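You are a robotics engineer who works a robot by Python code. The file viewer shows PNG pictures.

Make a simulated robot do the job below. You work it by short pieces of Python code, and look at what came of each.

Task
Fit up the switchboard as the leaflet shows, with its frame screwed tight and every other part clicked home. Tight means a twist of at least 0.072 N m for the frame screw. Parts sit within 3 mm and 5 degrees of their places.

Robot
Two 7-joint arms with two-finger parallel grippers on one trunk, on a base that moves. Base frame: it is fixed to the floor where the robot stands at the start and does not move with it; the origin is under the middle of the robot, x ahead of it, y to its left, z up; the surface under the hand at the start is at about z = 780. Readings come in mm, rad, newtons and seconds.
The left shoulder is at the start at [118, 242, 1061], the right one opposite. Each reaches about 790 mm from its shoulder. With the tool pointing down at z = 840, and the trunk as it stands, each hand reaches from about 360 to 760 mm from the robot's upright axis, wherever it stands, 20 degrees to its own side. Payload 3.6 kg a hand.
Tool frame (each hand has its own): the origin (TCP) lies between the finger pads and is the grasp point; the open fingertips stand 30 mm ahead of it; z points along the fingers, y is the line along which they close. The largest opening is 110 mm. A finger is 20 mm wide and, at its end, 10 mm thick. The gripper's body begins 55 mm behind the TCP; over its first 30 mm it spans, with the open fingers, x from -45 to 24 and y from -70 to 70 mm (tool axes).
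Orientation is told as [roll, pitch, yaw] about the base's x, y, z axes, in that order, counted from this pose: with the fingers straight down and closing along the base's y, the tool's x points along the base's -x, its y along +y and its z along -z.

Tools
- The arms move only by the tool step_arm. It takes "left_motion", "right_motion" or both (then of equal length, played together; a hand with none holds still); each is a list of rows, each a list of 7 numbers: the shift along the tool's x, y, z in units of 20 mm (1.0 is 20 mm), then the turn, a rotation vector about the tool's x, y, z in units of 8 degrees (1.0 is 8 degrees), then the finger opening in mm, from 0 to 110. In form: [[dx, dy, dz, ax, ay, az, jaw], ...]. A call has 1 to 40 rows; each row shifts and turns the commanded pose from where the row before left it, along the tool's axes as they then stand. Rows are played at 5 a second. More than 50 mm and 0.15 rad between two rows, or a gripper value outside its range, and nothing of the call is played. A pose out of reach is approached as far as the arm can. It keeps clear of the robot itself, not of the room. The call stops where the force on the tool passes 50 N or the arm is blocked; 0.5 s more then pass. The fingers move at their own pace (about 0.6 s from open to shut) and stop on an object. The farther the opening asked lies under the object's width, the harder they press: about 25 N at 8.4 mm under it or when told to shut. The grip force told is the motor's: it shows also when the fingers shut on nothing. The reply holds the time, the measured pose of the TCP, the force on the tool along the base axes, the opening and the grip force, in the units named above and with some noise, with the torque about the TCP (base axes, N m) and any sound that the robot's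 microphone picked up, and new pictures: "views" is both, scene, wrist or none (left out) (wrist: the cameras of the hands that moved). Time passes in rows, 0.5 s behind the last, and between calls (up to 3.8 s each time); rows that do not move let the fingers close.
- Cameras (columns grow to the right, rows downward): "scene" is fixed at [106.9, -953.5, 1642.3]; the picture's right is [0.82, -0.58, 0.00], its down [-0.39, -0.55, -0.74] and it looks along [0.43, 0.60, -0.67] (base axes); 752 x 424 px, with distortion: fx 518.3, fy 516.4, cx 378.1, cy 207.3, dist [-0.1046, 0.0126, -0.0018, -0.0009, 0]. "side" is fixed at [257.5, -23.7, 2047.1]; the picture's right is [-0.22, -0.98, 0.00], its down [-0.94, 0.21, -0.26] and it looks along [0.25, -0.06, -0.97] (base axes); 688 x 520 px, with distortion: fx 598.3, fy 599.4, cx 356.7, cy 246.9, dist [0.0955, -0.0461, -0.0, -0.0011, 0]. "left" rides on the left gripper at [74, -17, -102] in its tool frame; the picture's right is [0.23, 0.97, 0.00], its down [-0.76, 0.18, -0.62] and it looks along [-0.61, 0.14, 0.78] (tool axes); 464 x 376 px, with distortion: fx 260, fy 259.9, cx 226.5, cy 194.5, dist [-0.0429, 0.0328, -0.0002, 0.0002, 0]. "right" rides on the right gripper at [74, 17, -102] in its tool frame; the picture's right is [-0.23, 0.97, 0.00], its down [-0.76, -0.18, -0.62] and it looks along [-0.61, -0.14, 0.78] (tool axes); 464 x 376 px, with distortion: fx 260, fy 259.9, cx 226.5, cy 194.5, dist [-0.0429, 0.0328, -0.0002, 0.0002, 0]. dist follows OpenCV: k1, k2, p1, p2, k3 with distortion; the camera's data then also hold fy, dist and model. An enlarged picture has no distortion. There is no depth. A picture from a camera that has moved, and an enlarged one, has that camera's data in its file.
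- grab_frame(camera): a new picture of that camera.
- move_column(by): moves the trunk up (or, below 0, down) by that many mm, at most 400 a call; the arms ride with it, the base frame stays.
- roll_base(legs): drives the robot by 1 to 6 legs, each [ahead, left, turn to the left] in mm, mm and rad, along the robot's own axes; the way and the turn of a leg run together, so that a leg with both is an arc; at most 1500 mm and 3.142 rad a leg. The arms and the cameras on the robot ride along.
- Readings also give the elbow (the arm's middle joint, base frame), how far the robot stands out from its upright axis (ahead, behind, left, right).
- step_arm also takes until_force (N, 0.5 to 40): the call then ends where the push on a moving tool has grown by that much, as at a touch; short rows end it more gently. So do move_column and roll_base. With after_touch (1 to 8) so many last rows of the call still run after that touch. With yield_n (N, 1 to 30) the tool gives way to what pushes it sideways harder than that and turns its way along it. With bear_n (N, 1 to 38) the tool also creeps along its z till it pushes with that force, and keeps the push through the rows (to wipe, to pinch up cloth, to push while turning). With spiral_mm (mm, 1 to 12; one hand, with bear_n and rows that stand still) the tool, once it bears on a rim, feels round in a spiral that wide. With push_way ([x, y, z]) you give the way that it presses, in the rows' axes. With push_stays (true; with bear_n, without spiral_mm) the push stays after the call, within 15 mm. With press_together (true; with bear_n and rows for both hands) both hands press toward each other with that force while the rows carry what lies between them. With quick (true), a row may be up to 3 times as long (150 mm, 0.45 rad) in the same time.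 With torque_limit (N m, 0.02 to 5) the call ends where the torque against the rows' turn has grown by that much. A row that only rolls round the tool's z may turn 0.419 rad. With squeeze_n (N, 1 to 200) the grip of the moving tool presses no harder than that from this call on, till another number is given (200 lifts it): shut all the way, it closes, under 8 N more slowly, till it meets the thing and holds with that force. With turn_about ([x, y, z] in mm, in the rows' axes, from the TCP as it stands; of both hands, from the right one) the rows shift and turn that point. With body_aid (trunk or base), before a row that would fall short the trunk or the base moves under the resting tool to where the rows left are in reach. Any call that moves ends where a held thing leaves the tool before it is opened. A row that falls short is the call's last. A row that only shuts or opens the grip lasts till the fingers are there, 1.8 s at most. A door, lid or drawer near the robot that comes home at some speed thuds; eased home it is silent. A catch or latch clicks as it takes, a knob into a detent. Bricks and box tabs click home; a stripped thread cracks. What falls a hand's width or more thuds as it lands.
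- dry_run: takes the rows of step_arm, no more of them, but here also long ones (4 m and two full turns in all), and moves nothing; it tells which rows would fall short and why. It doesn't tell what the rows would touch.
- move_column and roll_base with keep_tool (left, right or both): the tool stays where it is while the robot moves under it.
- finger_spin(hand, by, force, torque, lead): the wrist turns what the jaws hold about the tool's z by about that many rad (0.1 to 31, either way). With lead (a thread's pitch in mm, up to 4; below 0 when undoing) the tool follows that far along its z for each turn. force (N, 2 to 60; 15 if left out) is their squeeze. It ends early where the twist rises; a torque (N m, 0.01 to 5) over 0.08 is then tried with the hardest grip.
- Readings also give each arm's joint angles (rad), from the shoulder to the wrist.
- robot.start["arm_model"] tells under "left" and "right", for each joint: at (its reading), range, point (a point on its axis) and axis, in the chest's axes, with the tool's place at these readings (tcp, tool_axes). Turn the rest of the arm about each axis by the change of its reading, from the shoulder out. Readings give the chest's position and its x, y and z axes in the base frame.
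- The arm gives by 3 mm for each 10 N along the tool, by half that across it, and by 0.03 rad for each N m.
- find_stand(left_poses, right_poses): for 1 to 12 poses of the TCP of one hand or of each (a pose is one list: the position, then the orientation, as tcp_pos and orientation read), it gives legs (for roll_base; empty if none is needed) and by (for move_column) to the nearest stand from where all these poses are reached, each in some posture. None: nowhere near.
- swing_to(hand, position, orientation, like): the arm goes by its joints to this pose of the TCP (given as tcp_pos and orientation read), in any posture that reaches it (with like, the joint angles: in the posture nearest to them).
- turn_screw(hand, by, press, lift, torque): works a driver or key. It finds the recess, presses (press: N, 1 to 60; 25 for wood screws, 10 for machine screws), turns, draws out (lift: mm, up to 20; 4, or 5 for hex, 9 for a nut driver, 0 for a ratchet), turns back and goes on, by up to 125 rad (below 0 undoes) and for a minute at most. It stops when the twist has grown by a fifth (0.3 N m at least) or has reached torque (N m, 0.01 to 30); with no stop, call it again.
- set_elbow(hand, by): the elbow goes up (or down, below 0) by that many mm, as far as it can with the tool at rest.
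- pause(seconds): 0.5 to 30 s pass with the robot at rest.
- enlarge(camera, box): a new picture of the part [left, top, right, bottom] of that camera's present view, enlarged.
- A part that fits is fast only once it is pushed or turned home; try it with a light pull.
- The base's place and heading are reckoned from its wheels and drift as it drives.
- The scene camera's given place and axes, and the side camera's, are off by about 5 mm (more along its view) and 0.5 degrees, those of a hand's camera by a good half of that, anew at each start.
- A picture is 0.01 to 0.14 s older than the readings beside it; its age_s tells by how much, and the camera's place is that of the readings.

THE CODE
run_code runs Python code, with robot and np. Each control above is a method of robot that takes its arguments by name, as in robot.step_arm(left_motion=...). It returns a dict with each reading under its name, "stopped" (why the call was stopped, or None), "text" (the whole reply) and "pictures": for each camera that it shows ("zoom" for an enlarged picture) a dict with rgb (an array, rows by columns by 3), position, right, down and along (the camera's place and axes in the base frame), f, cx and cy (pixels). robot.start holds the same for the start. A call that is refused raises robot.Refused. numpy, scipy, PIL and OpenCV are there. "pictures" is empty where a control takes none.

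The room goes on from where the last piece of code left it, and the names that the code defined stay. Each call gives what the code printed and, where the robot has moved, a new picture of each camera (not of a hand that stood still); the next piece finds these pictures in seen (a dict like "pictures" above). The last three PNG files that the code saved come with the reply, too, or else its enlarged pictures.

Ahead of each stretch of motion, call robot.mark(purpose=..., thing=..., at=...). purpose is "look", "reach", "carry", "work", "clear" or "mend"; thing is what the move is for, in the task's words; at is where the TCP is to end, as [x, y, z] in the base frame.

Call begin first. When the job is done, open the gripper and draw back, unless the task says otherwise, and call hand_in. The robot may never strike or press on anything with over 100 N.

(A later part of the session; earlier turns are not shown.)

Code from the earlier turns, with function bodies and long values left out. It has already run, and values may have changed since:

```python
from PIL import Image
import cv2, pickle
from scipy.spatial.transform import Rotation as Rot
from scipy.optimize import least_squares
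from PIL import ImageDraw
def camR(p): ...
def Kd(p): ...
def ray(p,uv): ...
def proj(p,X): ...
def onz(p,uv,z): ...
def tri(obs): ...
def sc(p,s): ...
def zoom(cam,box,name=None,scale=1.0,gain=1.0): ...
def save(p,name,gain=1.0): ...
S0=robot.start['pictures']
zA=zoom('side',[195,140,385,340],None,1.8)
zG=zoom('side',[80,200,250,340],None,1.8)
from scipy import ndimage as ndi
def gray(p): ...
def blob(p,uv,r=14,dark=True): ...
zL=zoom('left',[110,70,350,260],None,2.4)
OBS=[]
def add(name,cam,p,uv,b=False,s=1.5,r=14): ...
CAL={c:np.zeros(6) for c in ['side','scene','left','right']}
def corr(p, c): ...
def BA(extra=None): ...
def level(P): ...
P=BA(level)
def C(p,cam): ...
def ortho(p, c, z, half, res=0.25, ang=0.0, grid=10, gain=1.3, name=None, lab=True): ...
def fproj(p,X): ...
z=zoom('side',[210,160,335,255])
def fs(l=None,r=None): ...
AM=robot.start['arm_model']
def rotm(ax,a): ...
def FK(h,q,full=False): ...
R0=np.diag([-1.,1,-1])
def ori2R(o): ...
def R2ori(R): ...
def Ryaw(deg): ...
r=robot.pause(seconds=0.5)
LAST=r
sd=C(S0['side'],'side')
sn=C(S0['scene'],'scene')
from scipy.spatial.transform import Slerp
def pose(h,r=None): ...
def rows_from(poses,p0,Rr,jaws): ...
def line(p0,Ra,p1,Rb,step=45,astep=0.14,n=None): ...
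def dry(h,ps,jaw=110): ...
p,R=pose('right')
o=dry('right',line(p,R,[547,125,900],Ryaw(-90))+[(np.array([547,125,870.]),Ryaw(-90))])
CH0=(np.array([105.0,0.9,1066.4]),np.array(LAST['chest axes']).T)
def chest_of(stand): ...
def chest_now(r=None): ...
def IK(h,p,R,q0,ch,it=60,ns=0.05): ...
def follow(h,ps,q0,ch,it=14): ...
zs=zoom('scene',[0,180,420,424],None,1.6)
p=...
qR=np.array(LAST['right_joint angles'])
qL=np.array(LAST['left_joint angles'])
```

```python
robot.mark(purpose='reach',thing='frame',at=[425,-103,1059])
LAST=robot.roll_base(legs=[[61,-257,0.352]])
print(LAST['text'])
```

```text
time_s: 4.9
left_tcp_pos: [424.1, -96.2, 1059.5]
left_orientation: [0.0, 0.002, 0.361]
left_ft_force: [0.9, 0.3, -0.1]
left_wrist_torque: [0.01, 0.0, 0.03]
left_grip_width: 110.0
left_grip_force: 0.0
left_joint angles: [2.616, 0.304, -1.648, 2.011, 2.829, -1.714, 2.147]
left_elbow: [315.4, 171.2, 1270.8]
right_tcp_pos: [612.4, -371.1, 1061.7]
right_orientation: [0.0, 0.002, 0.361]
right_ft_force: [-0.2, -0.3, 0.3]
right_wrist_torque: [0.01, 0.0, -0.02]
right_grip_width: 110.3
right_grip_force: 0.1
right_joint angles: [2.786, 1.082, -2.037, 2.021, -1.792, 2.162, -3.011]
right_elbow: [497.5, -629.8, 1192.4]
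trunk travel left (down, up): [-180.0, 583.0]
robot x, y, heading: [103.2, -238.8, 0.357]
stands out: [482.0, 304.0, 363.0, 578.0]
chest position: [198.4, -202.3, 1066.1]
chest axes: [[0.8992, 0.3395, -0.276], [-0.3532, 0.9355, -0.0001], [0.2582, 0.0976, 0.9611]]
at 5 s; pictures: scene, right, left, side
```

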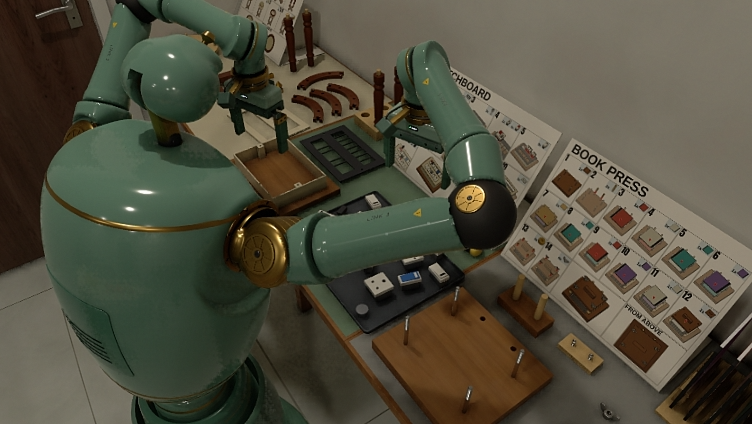

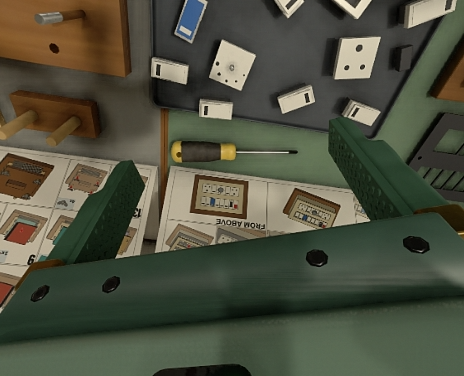

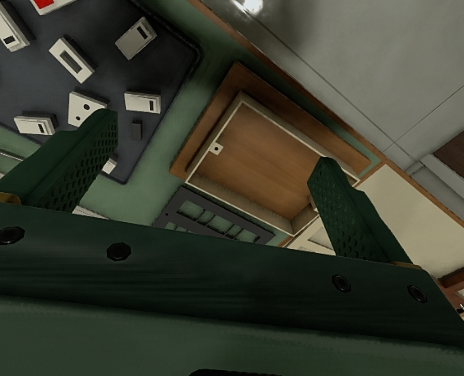

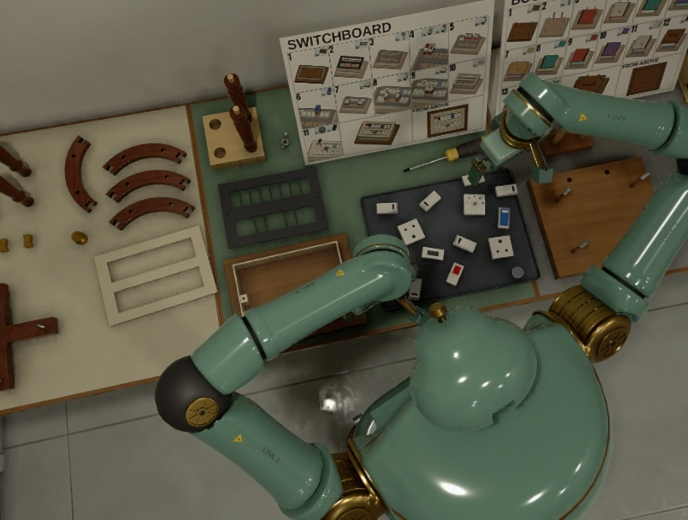

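```python
SZ={'left':(464,376),'right':(464,376),'side':(688,520),'scene':(752,424)}
STAND=1; TS={0:np.zeros(3),1:np.zeros(3)}; PIV={0:np.array([500,-100.]),1:np.array([500,-100.])}
def T_of(t):
    R=rotm([0,0,1],t[2]/1000); pv=np.array([500,-100,0.]); return R,pv-R@pv+np.array([t[0],t[1],0])
def toW(p,t):
    R,d=T_of(t);q=dict(p);q['position']=R@p['position']+d
    for k in('right','down','along'): q[k]=R@p[k]
    return q
def C(p,cam,st=None):
    q=corr(p,CAL[cam])
    if cam in('left','right'): q=toW(q,TS[p.get('stand',STAND) if st is None else st])
    return q
def frame(cam):
    p=robot.grab_frame(camera=cam)['pictures'][cam];p['stand']=STAND;return p
def zoom(cam,box,name=None,scale=1.0,gain=1.0):
    r=robot.enlarge(camera=cam,box=[float(b) for b in box]); p=r['pictures']['zoom']
    if scale!=1: p=sc(p,scale)
    p['stand']=STAND
    if name: save(p,name,gain)
    return p
def zat(cam,X,full=None,mag=6,margin=6,name=None,scale=1.,gain=1.):
    full=full or frame(cam); uv=fproj(C(full,cam),np.atleast_2d(X));W,H=SZ[cam]
    lo,hi=uv.min(0)-margin,uv.max(0)+margin;c=(lo+hi)/2
    k=max((hi-lo)[0]/W,(hi-lo)[1]/H,1/mag);k=min(k,1);h=np.array([W,H])*k/2
    c=np.clip(c,h,np.array([W,H])-h)
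    return zoom(cam,[*(c-h),*(c+h)],name,scale,gain)
def strip(p): return {k:v for k,v in p.items() if k!='rgb'}
def dot(p,cam,X,r=6,rad=None):
    pc=C(p,cam);res=0.1
    im=ortho(pc,X,X[2],(r,r),res).astype(float).mean(2);im=ndi.gaussian_filter(im,1.5)
    n=im.shape[0]; sm=ndi.gaussian_filter(im,6)
    yy,xx=np.mgrid[:n,:n];d=np.hypot(yy-n/2,xx-n/2)
    i,j=np.unravel_index(np.argmin(sm+np.where(d>0.55*r/res,999,0)+d*0.05),sm.shape)
    lo=sm[i,j];hi=np.percentile(im,70);l,_=ndi.label(im<(lo+hi)/2);m=ndi.binary_fill_holes(l==l[i,j])
    if m[0].any() or m[-1].any() or m[:,0].any() or m[:,-1].any() or l[i,j]==0: return None,0
    ci,cj=ndi.center_of_mass(m);Y=np.array([X[0]+r-(ci+.5)*res,X[1]+r-(cj+.5)*res,X[2]])
    return Y,m.sum()*res*res
def track(cam,names,full=None):
    full=full or frame(cam)
    for n in names:
        uv=fproj(C(full,cam),P[n][None])[0];W,H=SZ[cam]
        if not(8<uv[0]<W-8 and 8<uv[1]<H-8): print(n,'out');continue
        z=zat(cam,P[n],full); Y,a=dot(z,cam,P[n],r=10 if n[0]=='m' else (8 if n[0]=='s' else 6))
        if Y is None: print(n,'lost');continue
        print(cam,n,(Y-P[n])[:2],round(a,1))
        OBS.append((n,cam,strip(z),fproj(C(z,cam),Y[None])[0],0.7))
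for o in OBS: o[2]['stand']=0
n0=len(OBS)
track('right',['sA0','sA1','sA2','rg4','rg5','m3','m4','m5','m6'])
track('left',['sA0','m1','m2','m4','bossR'])
track('side',['sB0','sB1','sB2'])
zs1=zoom('scene',[225,115,390,215],'a.png',1.8,1.5)
zl1=zoom('left',[150,50,390,260],'b.png',2.4,1.5)
zr1=zoom('right',[150,110,320,190],'c.png',2.4,1.5)
```

```text
right sA0 [-0.67  3.8 ] 49.3
right sA1 [-0.62  3.92] 27.9
right sA2 [-0.47  3.88] 27.9
right rg4 [0.06 3.49] 13.3
rg5 lost
right m3 [-0.25  4.14] 64.0
right m4 [-0.14  3.81] 65.9
right m5 [0.26 3.51] 64.9
right m6 [0.3  3.24] 65.3
left sA0 [-1.73  2.27] 48.2
left m1 [-1.41  2.68] 63.1
left m2 [-1.34  2.24] 64.2
left m4 [-1.97  2.18] 62.9
bossR lost
side sB0 [-0.27 -0.17] 47.0
side sB1 [-0.37 -0.15] 26.0
side sB2 [-0.26 -0.13] 26.4
at 5 s; pictures: a.png, b.png, c.png
```

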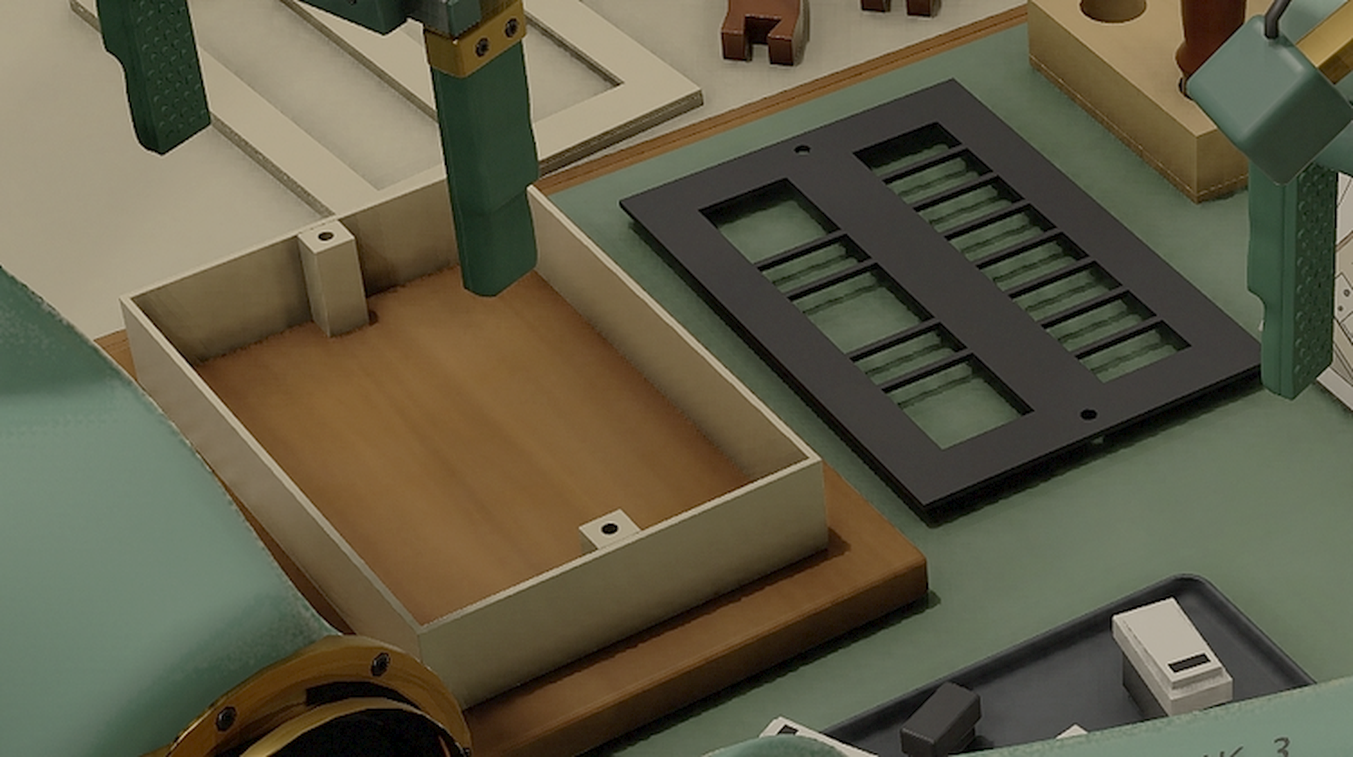

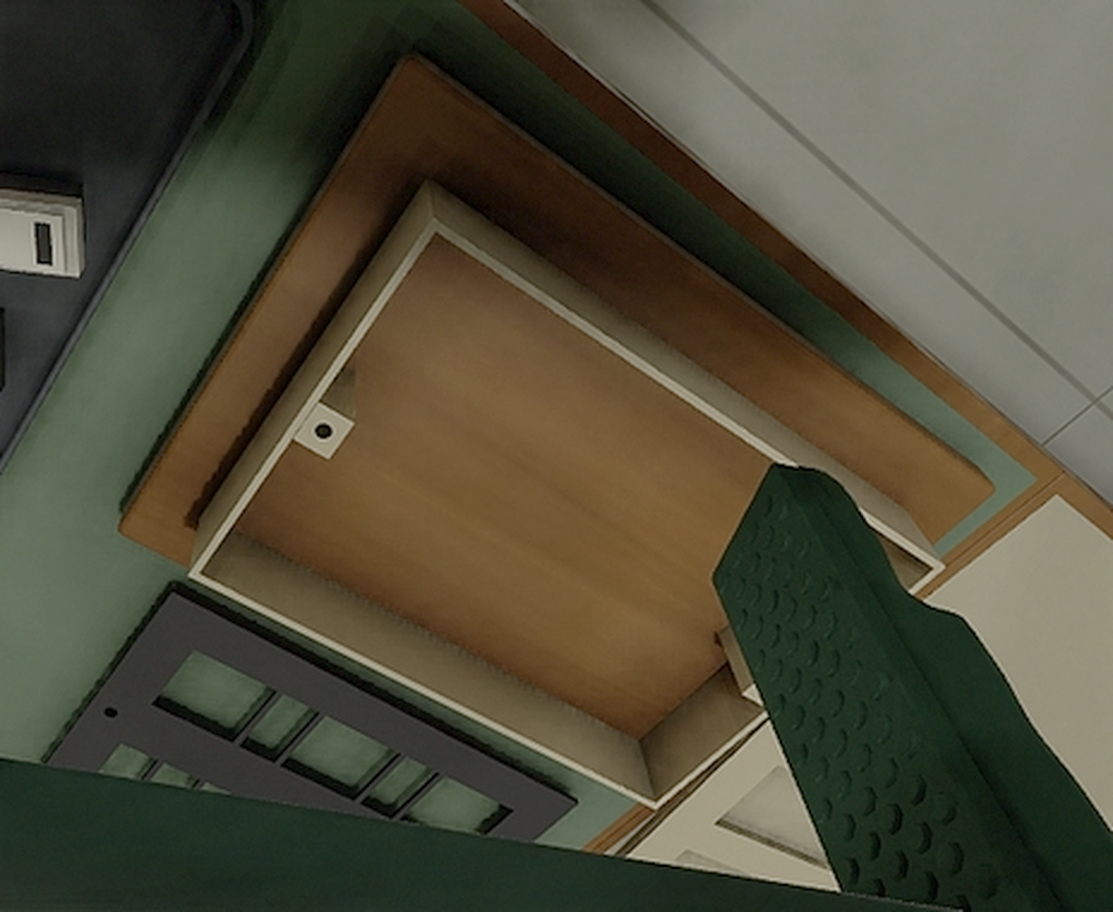

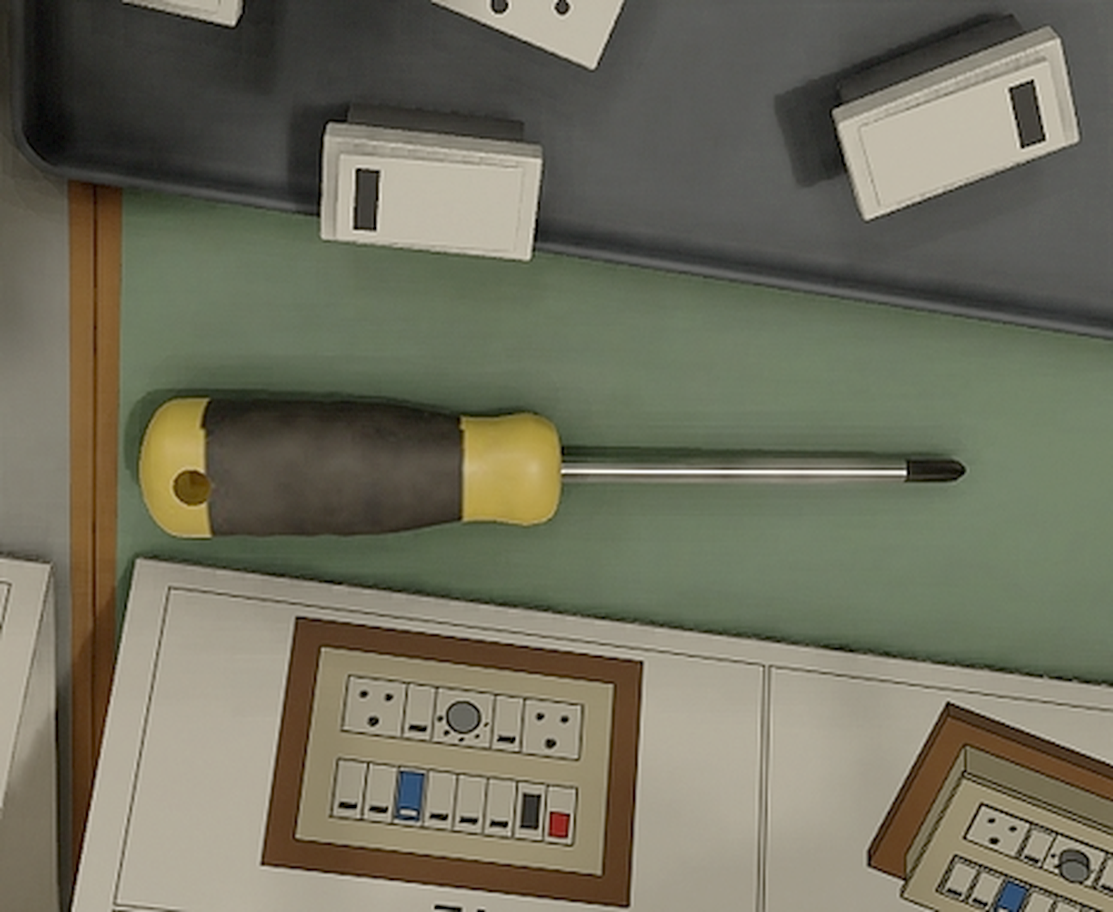

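```python
def add(name,cam,p,uv,b=False,s=1.5,r=14):
    if b: uv=blob(p,uv,r); s=0.7
    q=strip(p); q.setdefault('stand',STAND)
    OBS.append((name,cam,q,np.array(uv,float),s))
OBS[:]=[o for o in OBS if not(o[0]=='fNR' and o[1]=='left')]
add('bossL','scene',zs1,(325,236),True,r=11);add('bossR','scene',zs1,(609,528),True,r=12)
add('bNL','scene',zs1,(119,297));add('bNR','scene',zs1,(419,634));add('bFR','scene',zs1,(822,458))
add('fNL','scene',zs1,(619,201));add('fFL','scene',zs1,(952,78));add('fNR','scene',zs1,(925,505))
add('fhR','scene',zs1,(1088,414),True,r=13);add('fhL','scene',zs1,(802,149),True,r=12);add('fhL','side',zA,(327,349),True,r=10)
add('cFR','scene',zs1,(702,91));add('cFR','side',zG,(835,170))
add('bossR','left',zl1,(323,431),True,r=13);add('fhR','left',zl1,(110,712),True,r=10)
add('bNR','left',zl1,(435,219));add('bFR','left',zl1,(188,575));add('bFL','left',zl1,(656,810));add('bNL','left',zl1,(945,567))
add('fNR','left',zl1,(170,589));add('fNL','left',zl1,(578,801))
add('tip','right',zr1,(966,470),s=4)
def BA(extra=None,show=True):
    names=sorted(set(o[0] for o in OBS)); idx={n:i for i,n in enumerate(names)}
    X0=np.array([P[n] if n in P else tri([(C(o[2],o[1]),o[3]) for o in OBS if o[0]==n])[0] for n in names])
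    cams=list(CAL);sts=[s for s in TS if s!=0];nc=24+3*len(sts)
    sig={'side':[4,4,7,7,7,7],'scene':[4,4,7,7,7,7],'left':[2,2,3,4,4,4],'right':[2,2,3,4,4,4]}
    grp={}
    for k,o in enumerate(OBS): grp.setdefault((o[1],o[2].get('stand',0) if o[1] in('left','right') else 0,tuple(o[2]['position']),tuple(o[2]['along']),tuple(o[2]['right'])),[]).append(k)
    G=[]
    for key,ks in grp.items():
        N=np.array([ray(dict(OBS[k][2],right=np.array([1.,0,0]),down=np.array([0,1.,0]),along=np.array([0,0,1.])),OBS[k][3])[0] for k in ks]);N=N[:,:2]/N[:,2:]
        w=np.array([min(OBS[k][2]['f']/OBS[k][4],2500 if key[0] in('left','right') else 5000) for k in ks])
        G.append((key[0],key[1],OBS[ks[0]][2],np.array([idx[OBS[k][0]] for k in ks]),N,w,ks))
    nh=sum(g[0] in('left','right') for g in G)
    def f(x):
        Cc={c:x[6*i:6*i+6] for i,c in enumerate(cams)};T={0:np.zeros(3)};T.update({s:x[24+3*i:27+3*i] for i,s in enumerate(sts)})
        E=x[nc:nc+6*nh].reshape(-1,6);X=x[nc+6*nh:].reshape(-1,3);r=[];j=0
        for c,st,p,ii,N,w,ks in G:
            if c in('left','right'): q=toW(corr(p,Cc[c]+E[j]),T[st]);j+=1
            else: q=corr(p,Cc[c])
            v=(X[ii]-q['position'])@camR(q).T; r.append(((v[:,:2]/v[:,2:]-N)*w[:,None]).ravel())
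        r+=[Cc[c]/np.array(sig[c]) for c in cams]+[T[s]/np.array([6,6,10]) for s in sts]+[(E/np.array([.3,.3,.3,.8,.8,.8])).ravel()]
        if extra: r.append(np.array(extra({n:X[i] for n,i in idx.items()})))
        return np.concatenate(r)
    s=least_squares(f,np.r_[np.concatenate([CAL[c] for c in cams]),np.concatenate([TS[s] for s in sts]),np.zeros(6*nh),X0.ravel()],loss='soft_l1',f_scale=2,max_nfev=40)
    for i,c in enumerate(cams): CAL[c]=s.x[6*i:6*i+6]
    for i,st in enumerate(sts): TS[st]=s.x[24+3*i:27+3*i]
    P.update({n:s.x[nc+6*nh:].reshape(-1,3)[i] for n,i in idx.items()})
    res=s.fun[:2*len(OBS)].reshape(-1,2);order=[k for g in G for k in g[6]]
    print('rms',np.sqrt((res**2).mean()),[(OBS[k][0],OBS[k][1],res[i].round(1)) for i,k in enumerate(order) if np.abs(res[i]).max()>2.5])
    if show: print(CAL,TS);print('per-view',s.x[nc:nc+6*nh].reshape(-1,6))
def level(P):
    r=[]
    for grp in (['sA0','sA1','sA2','sB0','sB1','sB2','rg2','rg3','rg4','rg5'],['m%d'%i for i in range(1,8)],['bFR','bFL','bNR','bNL','bossL','bossR'],['fNR','fNL','fFR','fFL','fhR','fhL'],['cNL','cFL','cNR','cFR'],['blk1','blk2','blk3','blk4']):
        z=np.array([P[g][2] for g in grp]); r+=list((z-z.mean())/0.2)
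    return r
BA(level)
for n in P: print(n,P[n])
print(np.linalg.norm(P['bossL']-P['bossR']),np.linalg.norm(P['fhL']-P['fhR']))
```

```text
rms 0.4227840943563565 [('bNR', 'side', array([-0.2, -3.3]))]
{'side': array([ 0.25,  1.43, -3.12,  1.02,  5.95,  1.47]), 'scene': array([-2.09, -3.88,  1.88,  2.1 ,  8.35,  3.04]), 'left': array([ 0.32,  0.91,  3.18, -1.15,  2.43, -1.38]), 'right': array([-1.94, -0.73, -0.52, -2.28, -2.28, -8.65])} {0: array([0., 0., 0.]), 1: array([ 0.5 , -3.17, -1.48])}
per-view [[ 0.14  0.04 -0.23 -0.06  0.66 -0.16]
 [-0.19  0.    0.06  0.01 -0.63 -0.12]
 [-0.18 -0.06  0.23 -0.02 -0.77 -0.07]
 [ 0.2   0.02 -0.03 -0.06  0.75  0.07]]
bFL [587.33 158.46 841.09]
bFR [590.11 -63.09 841.07]
bNL [438.37 156.32 841.02]
bNR [440.64 -64.35 841.05]
blk1 [ 747.88 -710.65  795.51]
blk2 [ 709.86 -790.42  795.52]
blk3 [ 708.45 -711.19  795.51]
blk4 [ 749.1  -789.88  795.52]
bossL [512.92 147.16 841.12]
bossR [515.15 -54.28 841.11]
cFL [682.51 445.21 790.73]
cNL [528.39 430.38 790.72]
cNR [550.17 206.01 790.73]
fFL [786.47 164.03 794.39]
fFR [782.22 -56.69 794.35]
fNL [637.82 167.04 794.37]
fNR [633.77 -54.26 794.36]
fhR [709.05 -44.73 794.33]
m1 [ 447.07 -196.99  822.19]
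m2 [ 517.88 -154.18  822.2 ]
m3 [ 642.59 -198.86  822.21]
m4 [ 633.42 -269.86  822.18]
m5 [ 668.89 -399.39  822.19]
m6 [ 625.43 -462.38  822.2 ]
m7 [ 538.23 -318.61  822.2 ]
rg2 [ 626.95 -364.9   818.6 ]
rg3 [ 628.07 -377.11  818.6 ]
rg4 [ 621.17 -387.31  818.63]
rg5 [ 609.4  -390.56  818.6 ]
sA0 [ 569.31 -226.23  818.62]
sA1 [ 588.15 -213.08  818.63]
sA2 [ 591.67 -231.73  818.62]
sB0 [ 518.06 -402.8   818.61]
sB1 [ 498.11 -391.45  818.61]
sB2 [ 496.39 -410.31  818.61]
scr1 [ 728.63 -730.14  809.13]
scr2 [ 729.39 -770.06  809.1 ]
tip [ 729.78 -245.61  789.11]
cFR [703.46 219.73 790.69]
fhL [712.56 156.71 794.42]
201.4507631432609 201.46681944484706
at 5 s; pictures: none, as the robot has not moved
```

```python
def w2s(p,R=None):
    Rz,d=T_of(TS[STAND]); q=Rz.T@(np.array(p,float)-d)
    return q if R is None else (q,Rz.T@R)
def wpose(h,r=None):
    p,R=pose(h,r);Rz,d=T_of(TS[STAND]);return Rz@p+d,Rz@R
def yaw_of(R): return np.degrees(np.arctan2(-R[1,0],-R[0,0]))
YAW={'left':20.,'right':20.}   # unwrapped yaw, world
def cur_yaw(h):
    y=yaw_of(wpose(h)[1]);return y+360*round((YAW[h]-y)/360)
def plan(h,wps,jaw,rad=30,vmax=44,acc=14,vend=5,start=None):
    """wps: (p, yaw|R|None) in world; jaw: number or list per waypoint"""
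    p0,Ra=start or wpose(h)
    pts=[p0]+[np.array(w[0],float) for w in wps];L=np.array([np.linalg.norm(b-a) for a,b in zip(pts,pts[1:])])+1e-6
    ys=[w[1] for w in wps];n=len(wps)
    if all(y is None or np.isscalar(y) for y in ys):
        y0=cur_yaw(h) if start is None else yaw_of(Ra);S=np.r_[0,np.cumsum(L)];kn=[0]+[i+1 for i in range(n) if ys[i] is not None]
        Y=np.interp(S,S[kn],[y0]+[ys[i-1] for i in kn[1:]]);tilt=Rot.from_matrix(Ra@Ryaw(y0).T).as_rotvec()
        def Rof(s): return Rot.from_rotvec(tilt*max(0,1-s/1.)).as_matrix()@Ryaw(np.interp(s,np.arange(n+1),Y))
        yend=Y[-1]
    else:
        S=np.r_[0,np.cumsum(L)];kn=[0]+[i+1 for i in range(n) if ys[i] is not None]
        Rs=[Ra]+[Ryaw(ys[i-1]) if np.isscalar(ys[i-1]) else ys[i-1] for i in kn[1:]]
        sl=Slerp(S[kn],Rot.from_matrix(np.array(Rs)))
        def Rof(s): return sl(min(np.interp(s,np.arange(n+1),S),S[kn[-1]])).as_matrix()
        yend=None
    def Pof(s):
        i=int(round(s))
        if 0<i<n:
            a=min(rad,L[i-1]*.5)/L[i-1];b=min(rad,L[i]*.5)/L[i]
            if i-a<s<i+b:
                t=.5*(s-i+a)/a if s<i else .5+.5*(s-i)/b
                A=pts[i]+(pts[i-1]-pts[i])*a;B=pts[i]+(pts[i+1]-pts[i])*b
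                return (1-t)**2*A+2*t*(1-t)*pts[i]+t*t*B
        i=min(int(s),n-1);return pts[i]+(pts[i+1]-pts[i])*(s-i)
    ss=np.linspace(0,n,n*120+1);PP=np.array([Pof(s) for s in ss]);RR=Rot.from_matrix(np.array([Rof(s) for s in ss]))
    dp=np.linalg.norm(np.diff(PP,axis=0),axis=1);da=(RR[:-1].inv()*RR[1:]).magnitude()
    ds=np.maximum(dp,da*vmax/0.142)+1e-9;D=np.r_[0,np.cumsum(ds)];mid=(D[1:]+D[:-1])/2
    v=np.minimum(vmax,np.minimum(np.sqrt(25+2*acc*mid),np.sqrt(vend**2+2*acc*.7*(D[-1]-mid))))
    Tt=np.r_[0,np.cumsum(ds/v)];m=max(1,int(np.ceil(Tt[-1])))
    sr=np.interp(np.arange(1,m+1)*Tt[-1]/m,Tt,ss)
    j0=JAW[h];jl=[j0]+(list(jaw) if not np.isscalar(jaw) else [jaw]*n)
    jaws=[jl[min(n,int(np.ceil(s-1e-9)))] for s in sr]
    return [(Pof(s),Rof(s)) for s in sr],jaws,yend
JAW={'left':110.,'right':110.}
def brief(r,hs=('left','right')):
    for h in hs:
        p,R=wpose(h,r);print(h,'W',p.round(2),'ori',np.degrees(R2ori(R)).round(2),'F',r[h+'_ft_force'],r.get(h+'_mean force',''),'T',r[h+'_wrist_torque'],'w',r[h+'_grip_width'],'g',r[h+'_grip_force'],'q',np.round(r[h+'_joint angles'],2))
    keys=('time_s','left_','right_','trunk','robot x','stands','chest')
    ex=[l for l in r['text'].split('\n') if not l.startswith(keys)]
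    print('t',r['time_s'],'stopped',r['stopped'],ex,'chest',r['chest position'])
def mkrows(h,ps,jaws,start=None):
    p,R=start or wpose(h);return rows_from(ps,p,R,jaws)
def play(h,rows,quiet=False,**kw):
    global LAST
    while rows:
        part,rows=rows[:40],rows[40:]
        LAST=robot.step_arm(**{h+'_motion':part},**kw);JAW[h]=part[-1][6]
        if LAST['stopped']: break
    if not quiet: brief(LAST,[h])
    return LAST
def check(**m):
    o=robot.dry_run(**{k+'_motion':v[:40] for k,v in m.items()})
    ok='every row is in reach' in o['text']
    if not ok: print('DRY',o['text'])
    return ok
def go(h,wps,jaw=None,purpose=None,thing=None,force=False,rad=30,vmax=44,vend=5,tail=0,**kw):
    jaw=JAW[h] if jaw is None else jaw
    ps,jaws,yend=plan(h,wps,jaw,rad=rad,vmax=vmax,vend=vend);rows=mkrows(h,ps,jaws)
    rows+=[[0,0,0,0,0,0,rows[-1][6]]]*tail
    if not check(**{h:rows}) and not force: raise RuntimeError('dry run')
    if purpose: robot.mark(purpose=purpose,thing=thing,at=[float(x) for x in w2s(wps[-1][0])])
    r=play(h,rows,**kw)
    if yend is not None: YAW[h]=yend
    print('rows',len(rows),'miss',(wpose(h)[0]-ps[-1][0]).round(2),np.degrees(Rot.from_matrix(wpose(h)[1]@ps[-1][1].T).as_rotvec()).round(2))
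    return r
def rect_pose(a,b,c,d): # FL,FR,NL,NR
    cc=(a+b+c+d)/4;v=(a-b)+(c-d);return cc,np.degrees(np.arctan2(-v[0],v[1]))
FC,FA=rect_pose(P['fFL'],P['fFR'],P['fNL'],P['fNR']);BC,BAng=rect_pose(P['bFL'],P['bFR'],P['bNL'],P['bNR'])
print(FC,FA,BC,BAng)
def loc(c,a,v): return np.array(c,float)+rotm([0,0,1],np.radians(a))@np.array(v,float)
g=loc(FC,FA,[-28,0,0])
go('left',[([g[0]-15,g[1]-5,935],FA),([g[0],g[1],868],FA)],110,'reach','frame')
```

```text
[710.07  55.03 794.37] -1.0766781225804543 [514.11  46.83 841.06] 0.6558623708928843
left W [681.33  54.76 867.6 ] ori [ 0.11  0.06 -1.12] F [0.3, 0.5, 0.1]  T [0.0, -0.02, -0.01] w 110.0 g 0.0 q [ 1.9   0.18 -1.68  1.03  2.24 -1.83  1.04]
t 7.7 stopped None ["left joints allow a turn about the tool's z of: [4.363, -2.269]"] chest [198.6, -202.2, 1066.1]
rows 12 miss [-0.74 -0.79 -0.4 ] [ 0.12  0.06 -0.04]
at 8 s; pictures: scene, left, side
```

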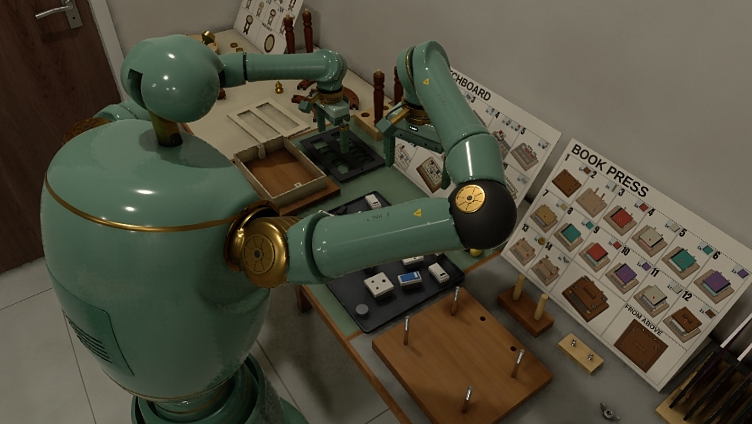

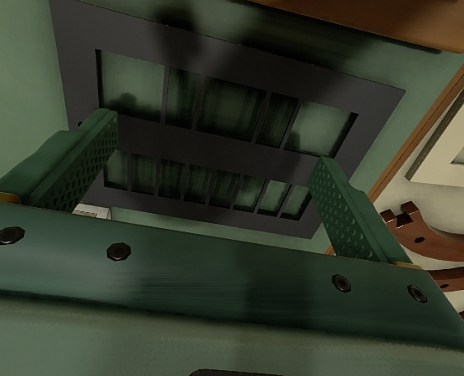

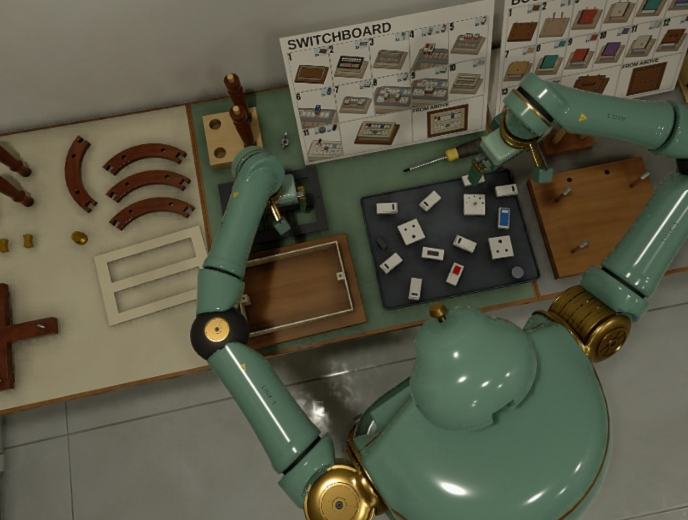

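```python
def rect(x0,x1,y0,y1,z=0): # counter-clockwise seen from above
    c=[(x0,y0,z),(x1,y0,z),(x1,y1,z),(x0,y1,z)];return [(np.array(c[i],float),np.array(c[(i+1)%4],float)) for i in range(4)]
def circ(x,y,r,z=0,n=16):
    t=np.arange(n+1)*2*np.pi/n;c=np.c_[x+r*np.cos(t),y+r*np.sin(t),np.full(n+1,z)];return list(zip(c[:-1],c[1:]))
PITCH=22.5;ROW=33.9;WH=19.25;WW=9.65
def frame_model():
    s=rect(-75,75,-111,111)
    for i in range(8): y=(3.5-i)*PITCH;s+=rect(ROW-WH,ROW+WH,y-WW,y+WW)
    for y,w in((3,2),(1.5,1),(0,2),(-1.5,1),(-3,2)):
        hw=WW+(w-1)*PITCH/2;s+=rect(-ROW-WH,-ROW+WH,y*PITCH-hw,y*PITCH+hw)
    return s
def place(segs,c,R): return [(c+R@a,c+R@b) for a,b in segs]
def Rz(a): return rotm([0,0,1],np.radians(a))
def overlay(pc,segs,name,gain=1.6,col=(255,255,0),pts=None,img=None):
    o=img or Image.fromarray((255*(pc['rgb']/255.)**(1/gain)).astype(np.uint8));d=ImageDraw.Draw(o)
    for a,b in segs:
        n=max(2,int(np.linalg.norm(b-a)/2.0)+1);uv=fproj(pc,a+(b-a)*np.linspace(0,1,n)[:,None])
        for u,v in uv: d.ellipse([u-.8,v-.8,u+.8,v+.8],fill=col)
    if pts is not None:
        for u,v in pts: d.ellipse([u-1.5,v-1.5,u+1.5,v+1.5],fill=(255,0,0))
    if name:o.save(name)
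    return o
zf=zoom('left',[40,0,420,260],None,2.8)
overlay(C(zf,'left'),place(frame_model(),FC,Rz(FA))+place(circ(0,101,3)+circ(0,-101,3),FC,Rz(FA)),'a.png',2.0)
zoom('scene',[290,90,400,190],'b.png',1.6,1.6)
```

```text
at 8 s; pictures: a.png, b.png
```

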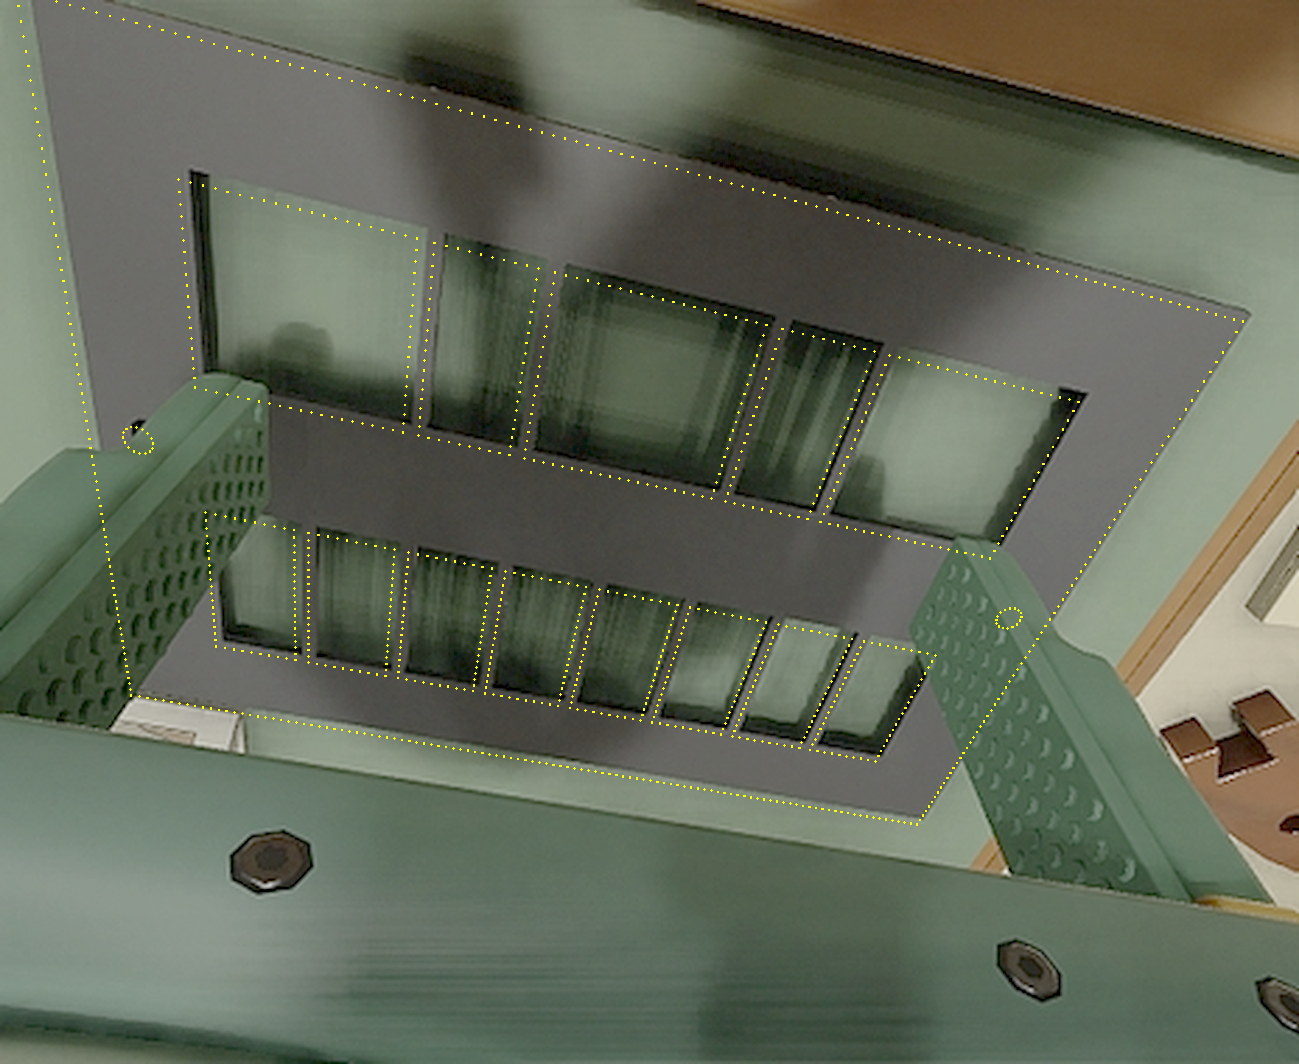

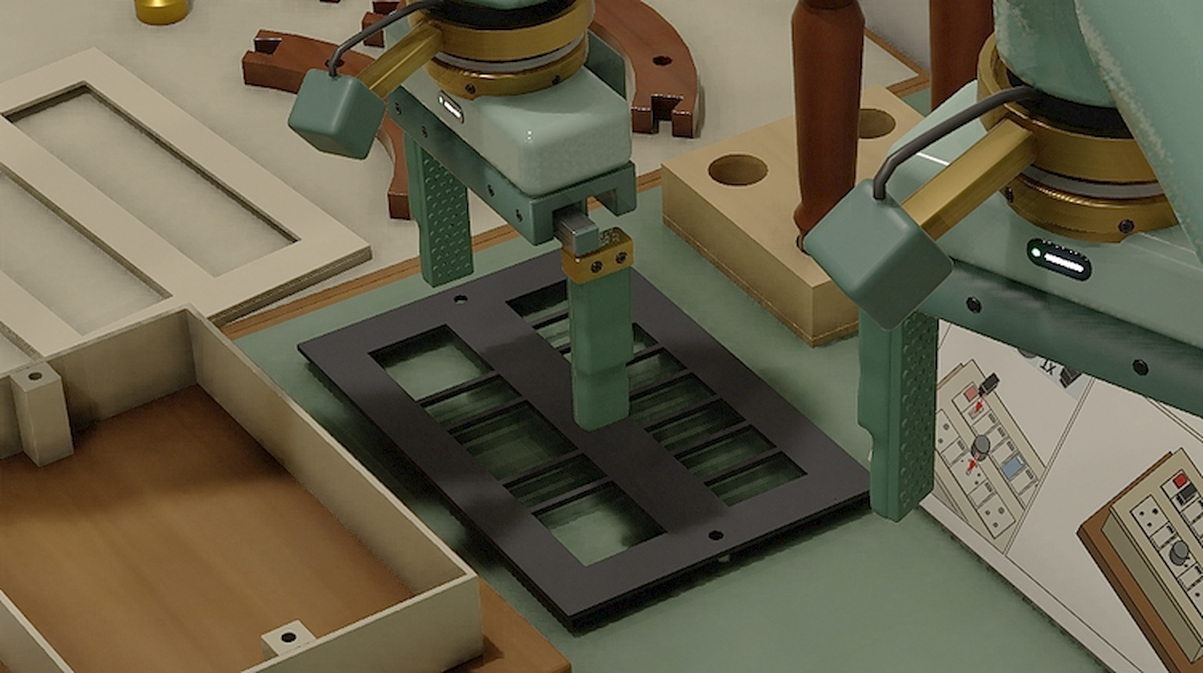

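```python
def ray_box(o,X,lo,hi):
    d=X-o
    with np.errstate(divide='ignore',invalid='ignore'):
        t1=(lo-o)/d;t2=(hi-o)/d
    tn=np.minimum(t1,t2).max(1);tf=np.maximum(t1,t2).min(1)
    return (tn<tf)&(tf>0)&(tn<0.995)
def hand_boxes(h,r=None,m=1.5):
    r=r or LAST;p,R=wpose(h,r);w=r[h+'_grip_width']/2
    B=[((-12-m,w-m*0,-60),(12+m,w+11+m,30+m)),((-12-m,-w-11-m,-60),(12+m,-w,30+m)),((-12-m,w,-60),(12+m,w+17+m,5+m)),((-12-m,-w-17-m,-60),(12+m,-w,5+m)),((-45,-75,-110),(25+m,75,-55+m))]
    return [(p,R,np.array(a,float),np.array(b,float)) for a,b in B]
def hidden(pc,X,boxes):
    m=np.zeros(len(X),bool)
    for p,R,lo,hi in boxes: m|=ray_box((pc['position']-p)@R,(X-p)@R,lo,hi)
    return m
def samples(segs,step=1.5,trim=1.0):
    X=[];T=[];I=[]
    for i,(a,b) in enumerate(segs):
        L=np.linalg.norm(b-a);t=(b-a)/L;tr=min(trim,L*.3)
        for s in np.linspace(tr,L-tr,max(1,int(L/step))): X.append(a+t*s);T.append(t);I.append(i)
    return np.array(X),np.array(T),np.array(I)
def find_edges(pc,X,T,rng_mm,boxes=(),thr=2.0,sig=1.0,pol=None,chan=None):
    img=pc.get('_f')
    if img is None:
        img=pc['_f']=ndi.gaussian_filter(255*(pc['rgb'].astype(np.float32)/255)**0.6,(sig,sig,0))
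    H,W=img.shape[:2];uv=fproj(pc,X);t=fproj(pc,X+T*.5)-uv;t/=np.linalg.norm(t,axis=1)[:,None];n=np.c_[-t[:,1],t[:,0]]
    ppm=pc['f']/np.median(np.linalg.norm(X-pc['position'],axis=1));K=max(3,int(rng_mm*ppm*2));s=np.arange(-K,K+1)*.5
    ok=(uv[:,0]>K/2+2)&(uv[:,0]<W-K/2-3)&(uv[:,1]>K/2+2)&(uv[:,1]<H-K/2-3)&~hidden(pc,X,boxes)&(((X-pc['position'])@pc['along'])>0)
    prof=0
    for a in(-2,-1,0,1,2):
        Q=(uv[:,None]+n[:,None]*s[None,:,None]+t[:,None]*a).astype(np.float32)
        prof=prof+cv2.remap(img,Q[...,0],Q[...,1],cv2.INTER_LINEAR)/5
    G=np.gradient(prof,axis=1)*2
    if chan is not None: g=G@np.array(chan,float); g=np.abs(g) if pol is None else np.maximum(0,g*np.reshape(pol,(-1,1)))
    elif pol is not None: g=np.maximum(0,G.mean(2)*np.reshape(pol,(-1,1)))
    else:
        m=G.mean(2,keepdims=True);g=np.sqrt(m[...,0]**2+4*((G-m)**2).mean(2))
    sco=g*np.exp(-.5*(s/(K*.5*.7))**2);pk=np.zeros_like(g,bool);pk[:,1:-1]=(g[:,1:-1]>=g[:,:-2])&(g[:,1:-1]>=g[:,2:])
    k=np.clip((sco*pk).argmax(1),1,len(s)-2);i=np.arange(len(X));a,b,c=g[i,k-1],g[i,k],g[i,k+1]
    off=s[k]+.5*np.clip(.5*(a-c)/(a-2*b+c-1e-9),-1,1)
    return uv+n*off[:,None],n,ok&(b>thr)&pk[i,k],ppm
def fit(views,segs,c,R,dof='xyzw',rngs=(3,1.5,.8,.5),prior=None,step=1.5,pol=None,chan=None,thr=2.0,name=None,gain=1.8,quiet=False):
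    """views: list of (calibrated picture, occluder boxes); dof of x y z u v w (turns) and s (scale)"""
    Xl,Tl,I=samples(segs,step);idx=['xyzuvws'.index(d) for d in dof];x=np.zeros(len(idx));c=np.array(c,float)
    pl=None if pol is None else (np.full(len(I),pol) if np.isscalar(pol) else np.array(pol)[I])
    def ps(x):
        v=np.zeros(7);v[idx]=x;return c+v[:3],Rot.from_rotvec(v[3:6]/100).as_matrix()@R,1+v[6]/100
    for rg in rngs:
        cc,RR,s_=ps(x);E=[find_edges(pc,cc+s_*Xl@RR.T,Tl@RR.T,rg,bx,thr,pol=pl,chan=chan) for pc,bx in views]
        def f(x):
            cc,RR,s_=ps(x);X=cc+s_*Xl@RR.T
            r=[(((fproj(pc,X[ok])-e[ok])*n[ok]).sum(1)/ppm) for (pc,_),(e,n,ok,ppm) in zip(views,E) if ok.any()]
            r.append(x/np.array(prior)*.1 if prior is not None else x*1e-3);return np.concatenate(r)
        s=least_squares(f,x,loss='cauchy',f_scale=max(.08,rg*.15));x=s.x
    cc,RR,s_=ps(x);r=s.fun[:-len(x)]
    if not quiet: print('fit',cc.round(2),'rot',np.degrees(Rot.from_matrix(RR).as_euler('xyz')).round(2),'s',round(s_,4),'n',len(r),'med',np.median(np.abs(r)).round(3),'inl',(np.abs(r)<.2).mean().round(2))
    if name: overlay(views[0][0],place([(a*s_,b*s_) for a,b in segs],cc,RR),name,gain,pts=E[0][0][E[0][2]])
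    return cc,RR,s_
FM=frame_model()
vf=(C(zf,'left'),hand_boxes('left'))
c1,R1,_=fit([vf],FM,FC,Rz(FA),'xyzuvw',name='a.png')
c2,R2,_=fit([vf],FM,FC,Rz(FA),'xyzw')
zs0=C(z,'side');
fit([(zs0,[])],FM,FC,Rz(FA),'xyws');fit([(C(zs1,'scene'),[])],FM,FC,Rz(FA),'xyws')
fit([(zs0,[]),(C(zs1,'scene'),[]),vf],FM,FC,Rz(FA),'xyzws')
p,R=wpose('left');segs=[]
for sgn in(1,-1):
    w=55*sgn;cs=[(10,w,-20),(10,w,30),(-10,w,30),(-10,w,-20)];segs+=[(np.array(cs[i],float),np.array(cs[i+1],float)) for i in range(3)]+[(np.array([10,w,30.]),np.array([10,w+10*sgn,30.]))]
z1=zoom('left',[40,90,140,200],None,2.4);z2=zoom('left',[290,140,390,250],None,2.4)
overlay(C(z1,'left'),place(segs,p,R),'b.png',2.2);overlay(C(z2,'left'),place(segs,p,R),'c.png',2.2)
```

```text
fit [708.28  56.44 793.48] rot [-0.07 -0.21 -1.16] s 1.0 n 1076 med 0.089 inl 0.84
fit [708.46  56.43 793.34] rot [ 0.   0.  -1.1] s 1.0 n 1072 med 0.091 inl 0.8
fit [710.12  55.54 794.37] rot [ 0.    0.   -1.05] s 0.9964 n 1548 med 0.05 inl 0.9
fit [710.5   55.67 794.37] rot [ 0.    0.   -1.06] s 0.9978 n 1522 med 0.035 inl 0.94
fit [710.12  55.52 794.5 ] rot [ 0.    0.   -1.07] s 0.9965 n 3275 med 0.065 inl 0.81
at 8 s; pictures: a.png, b.png, c.png
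```

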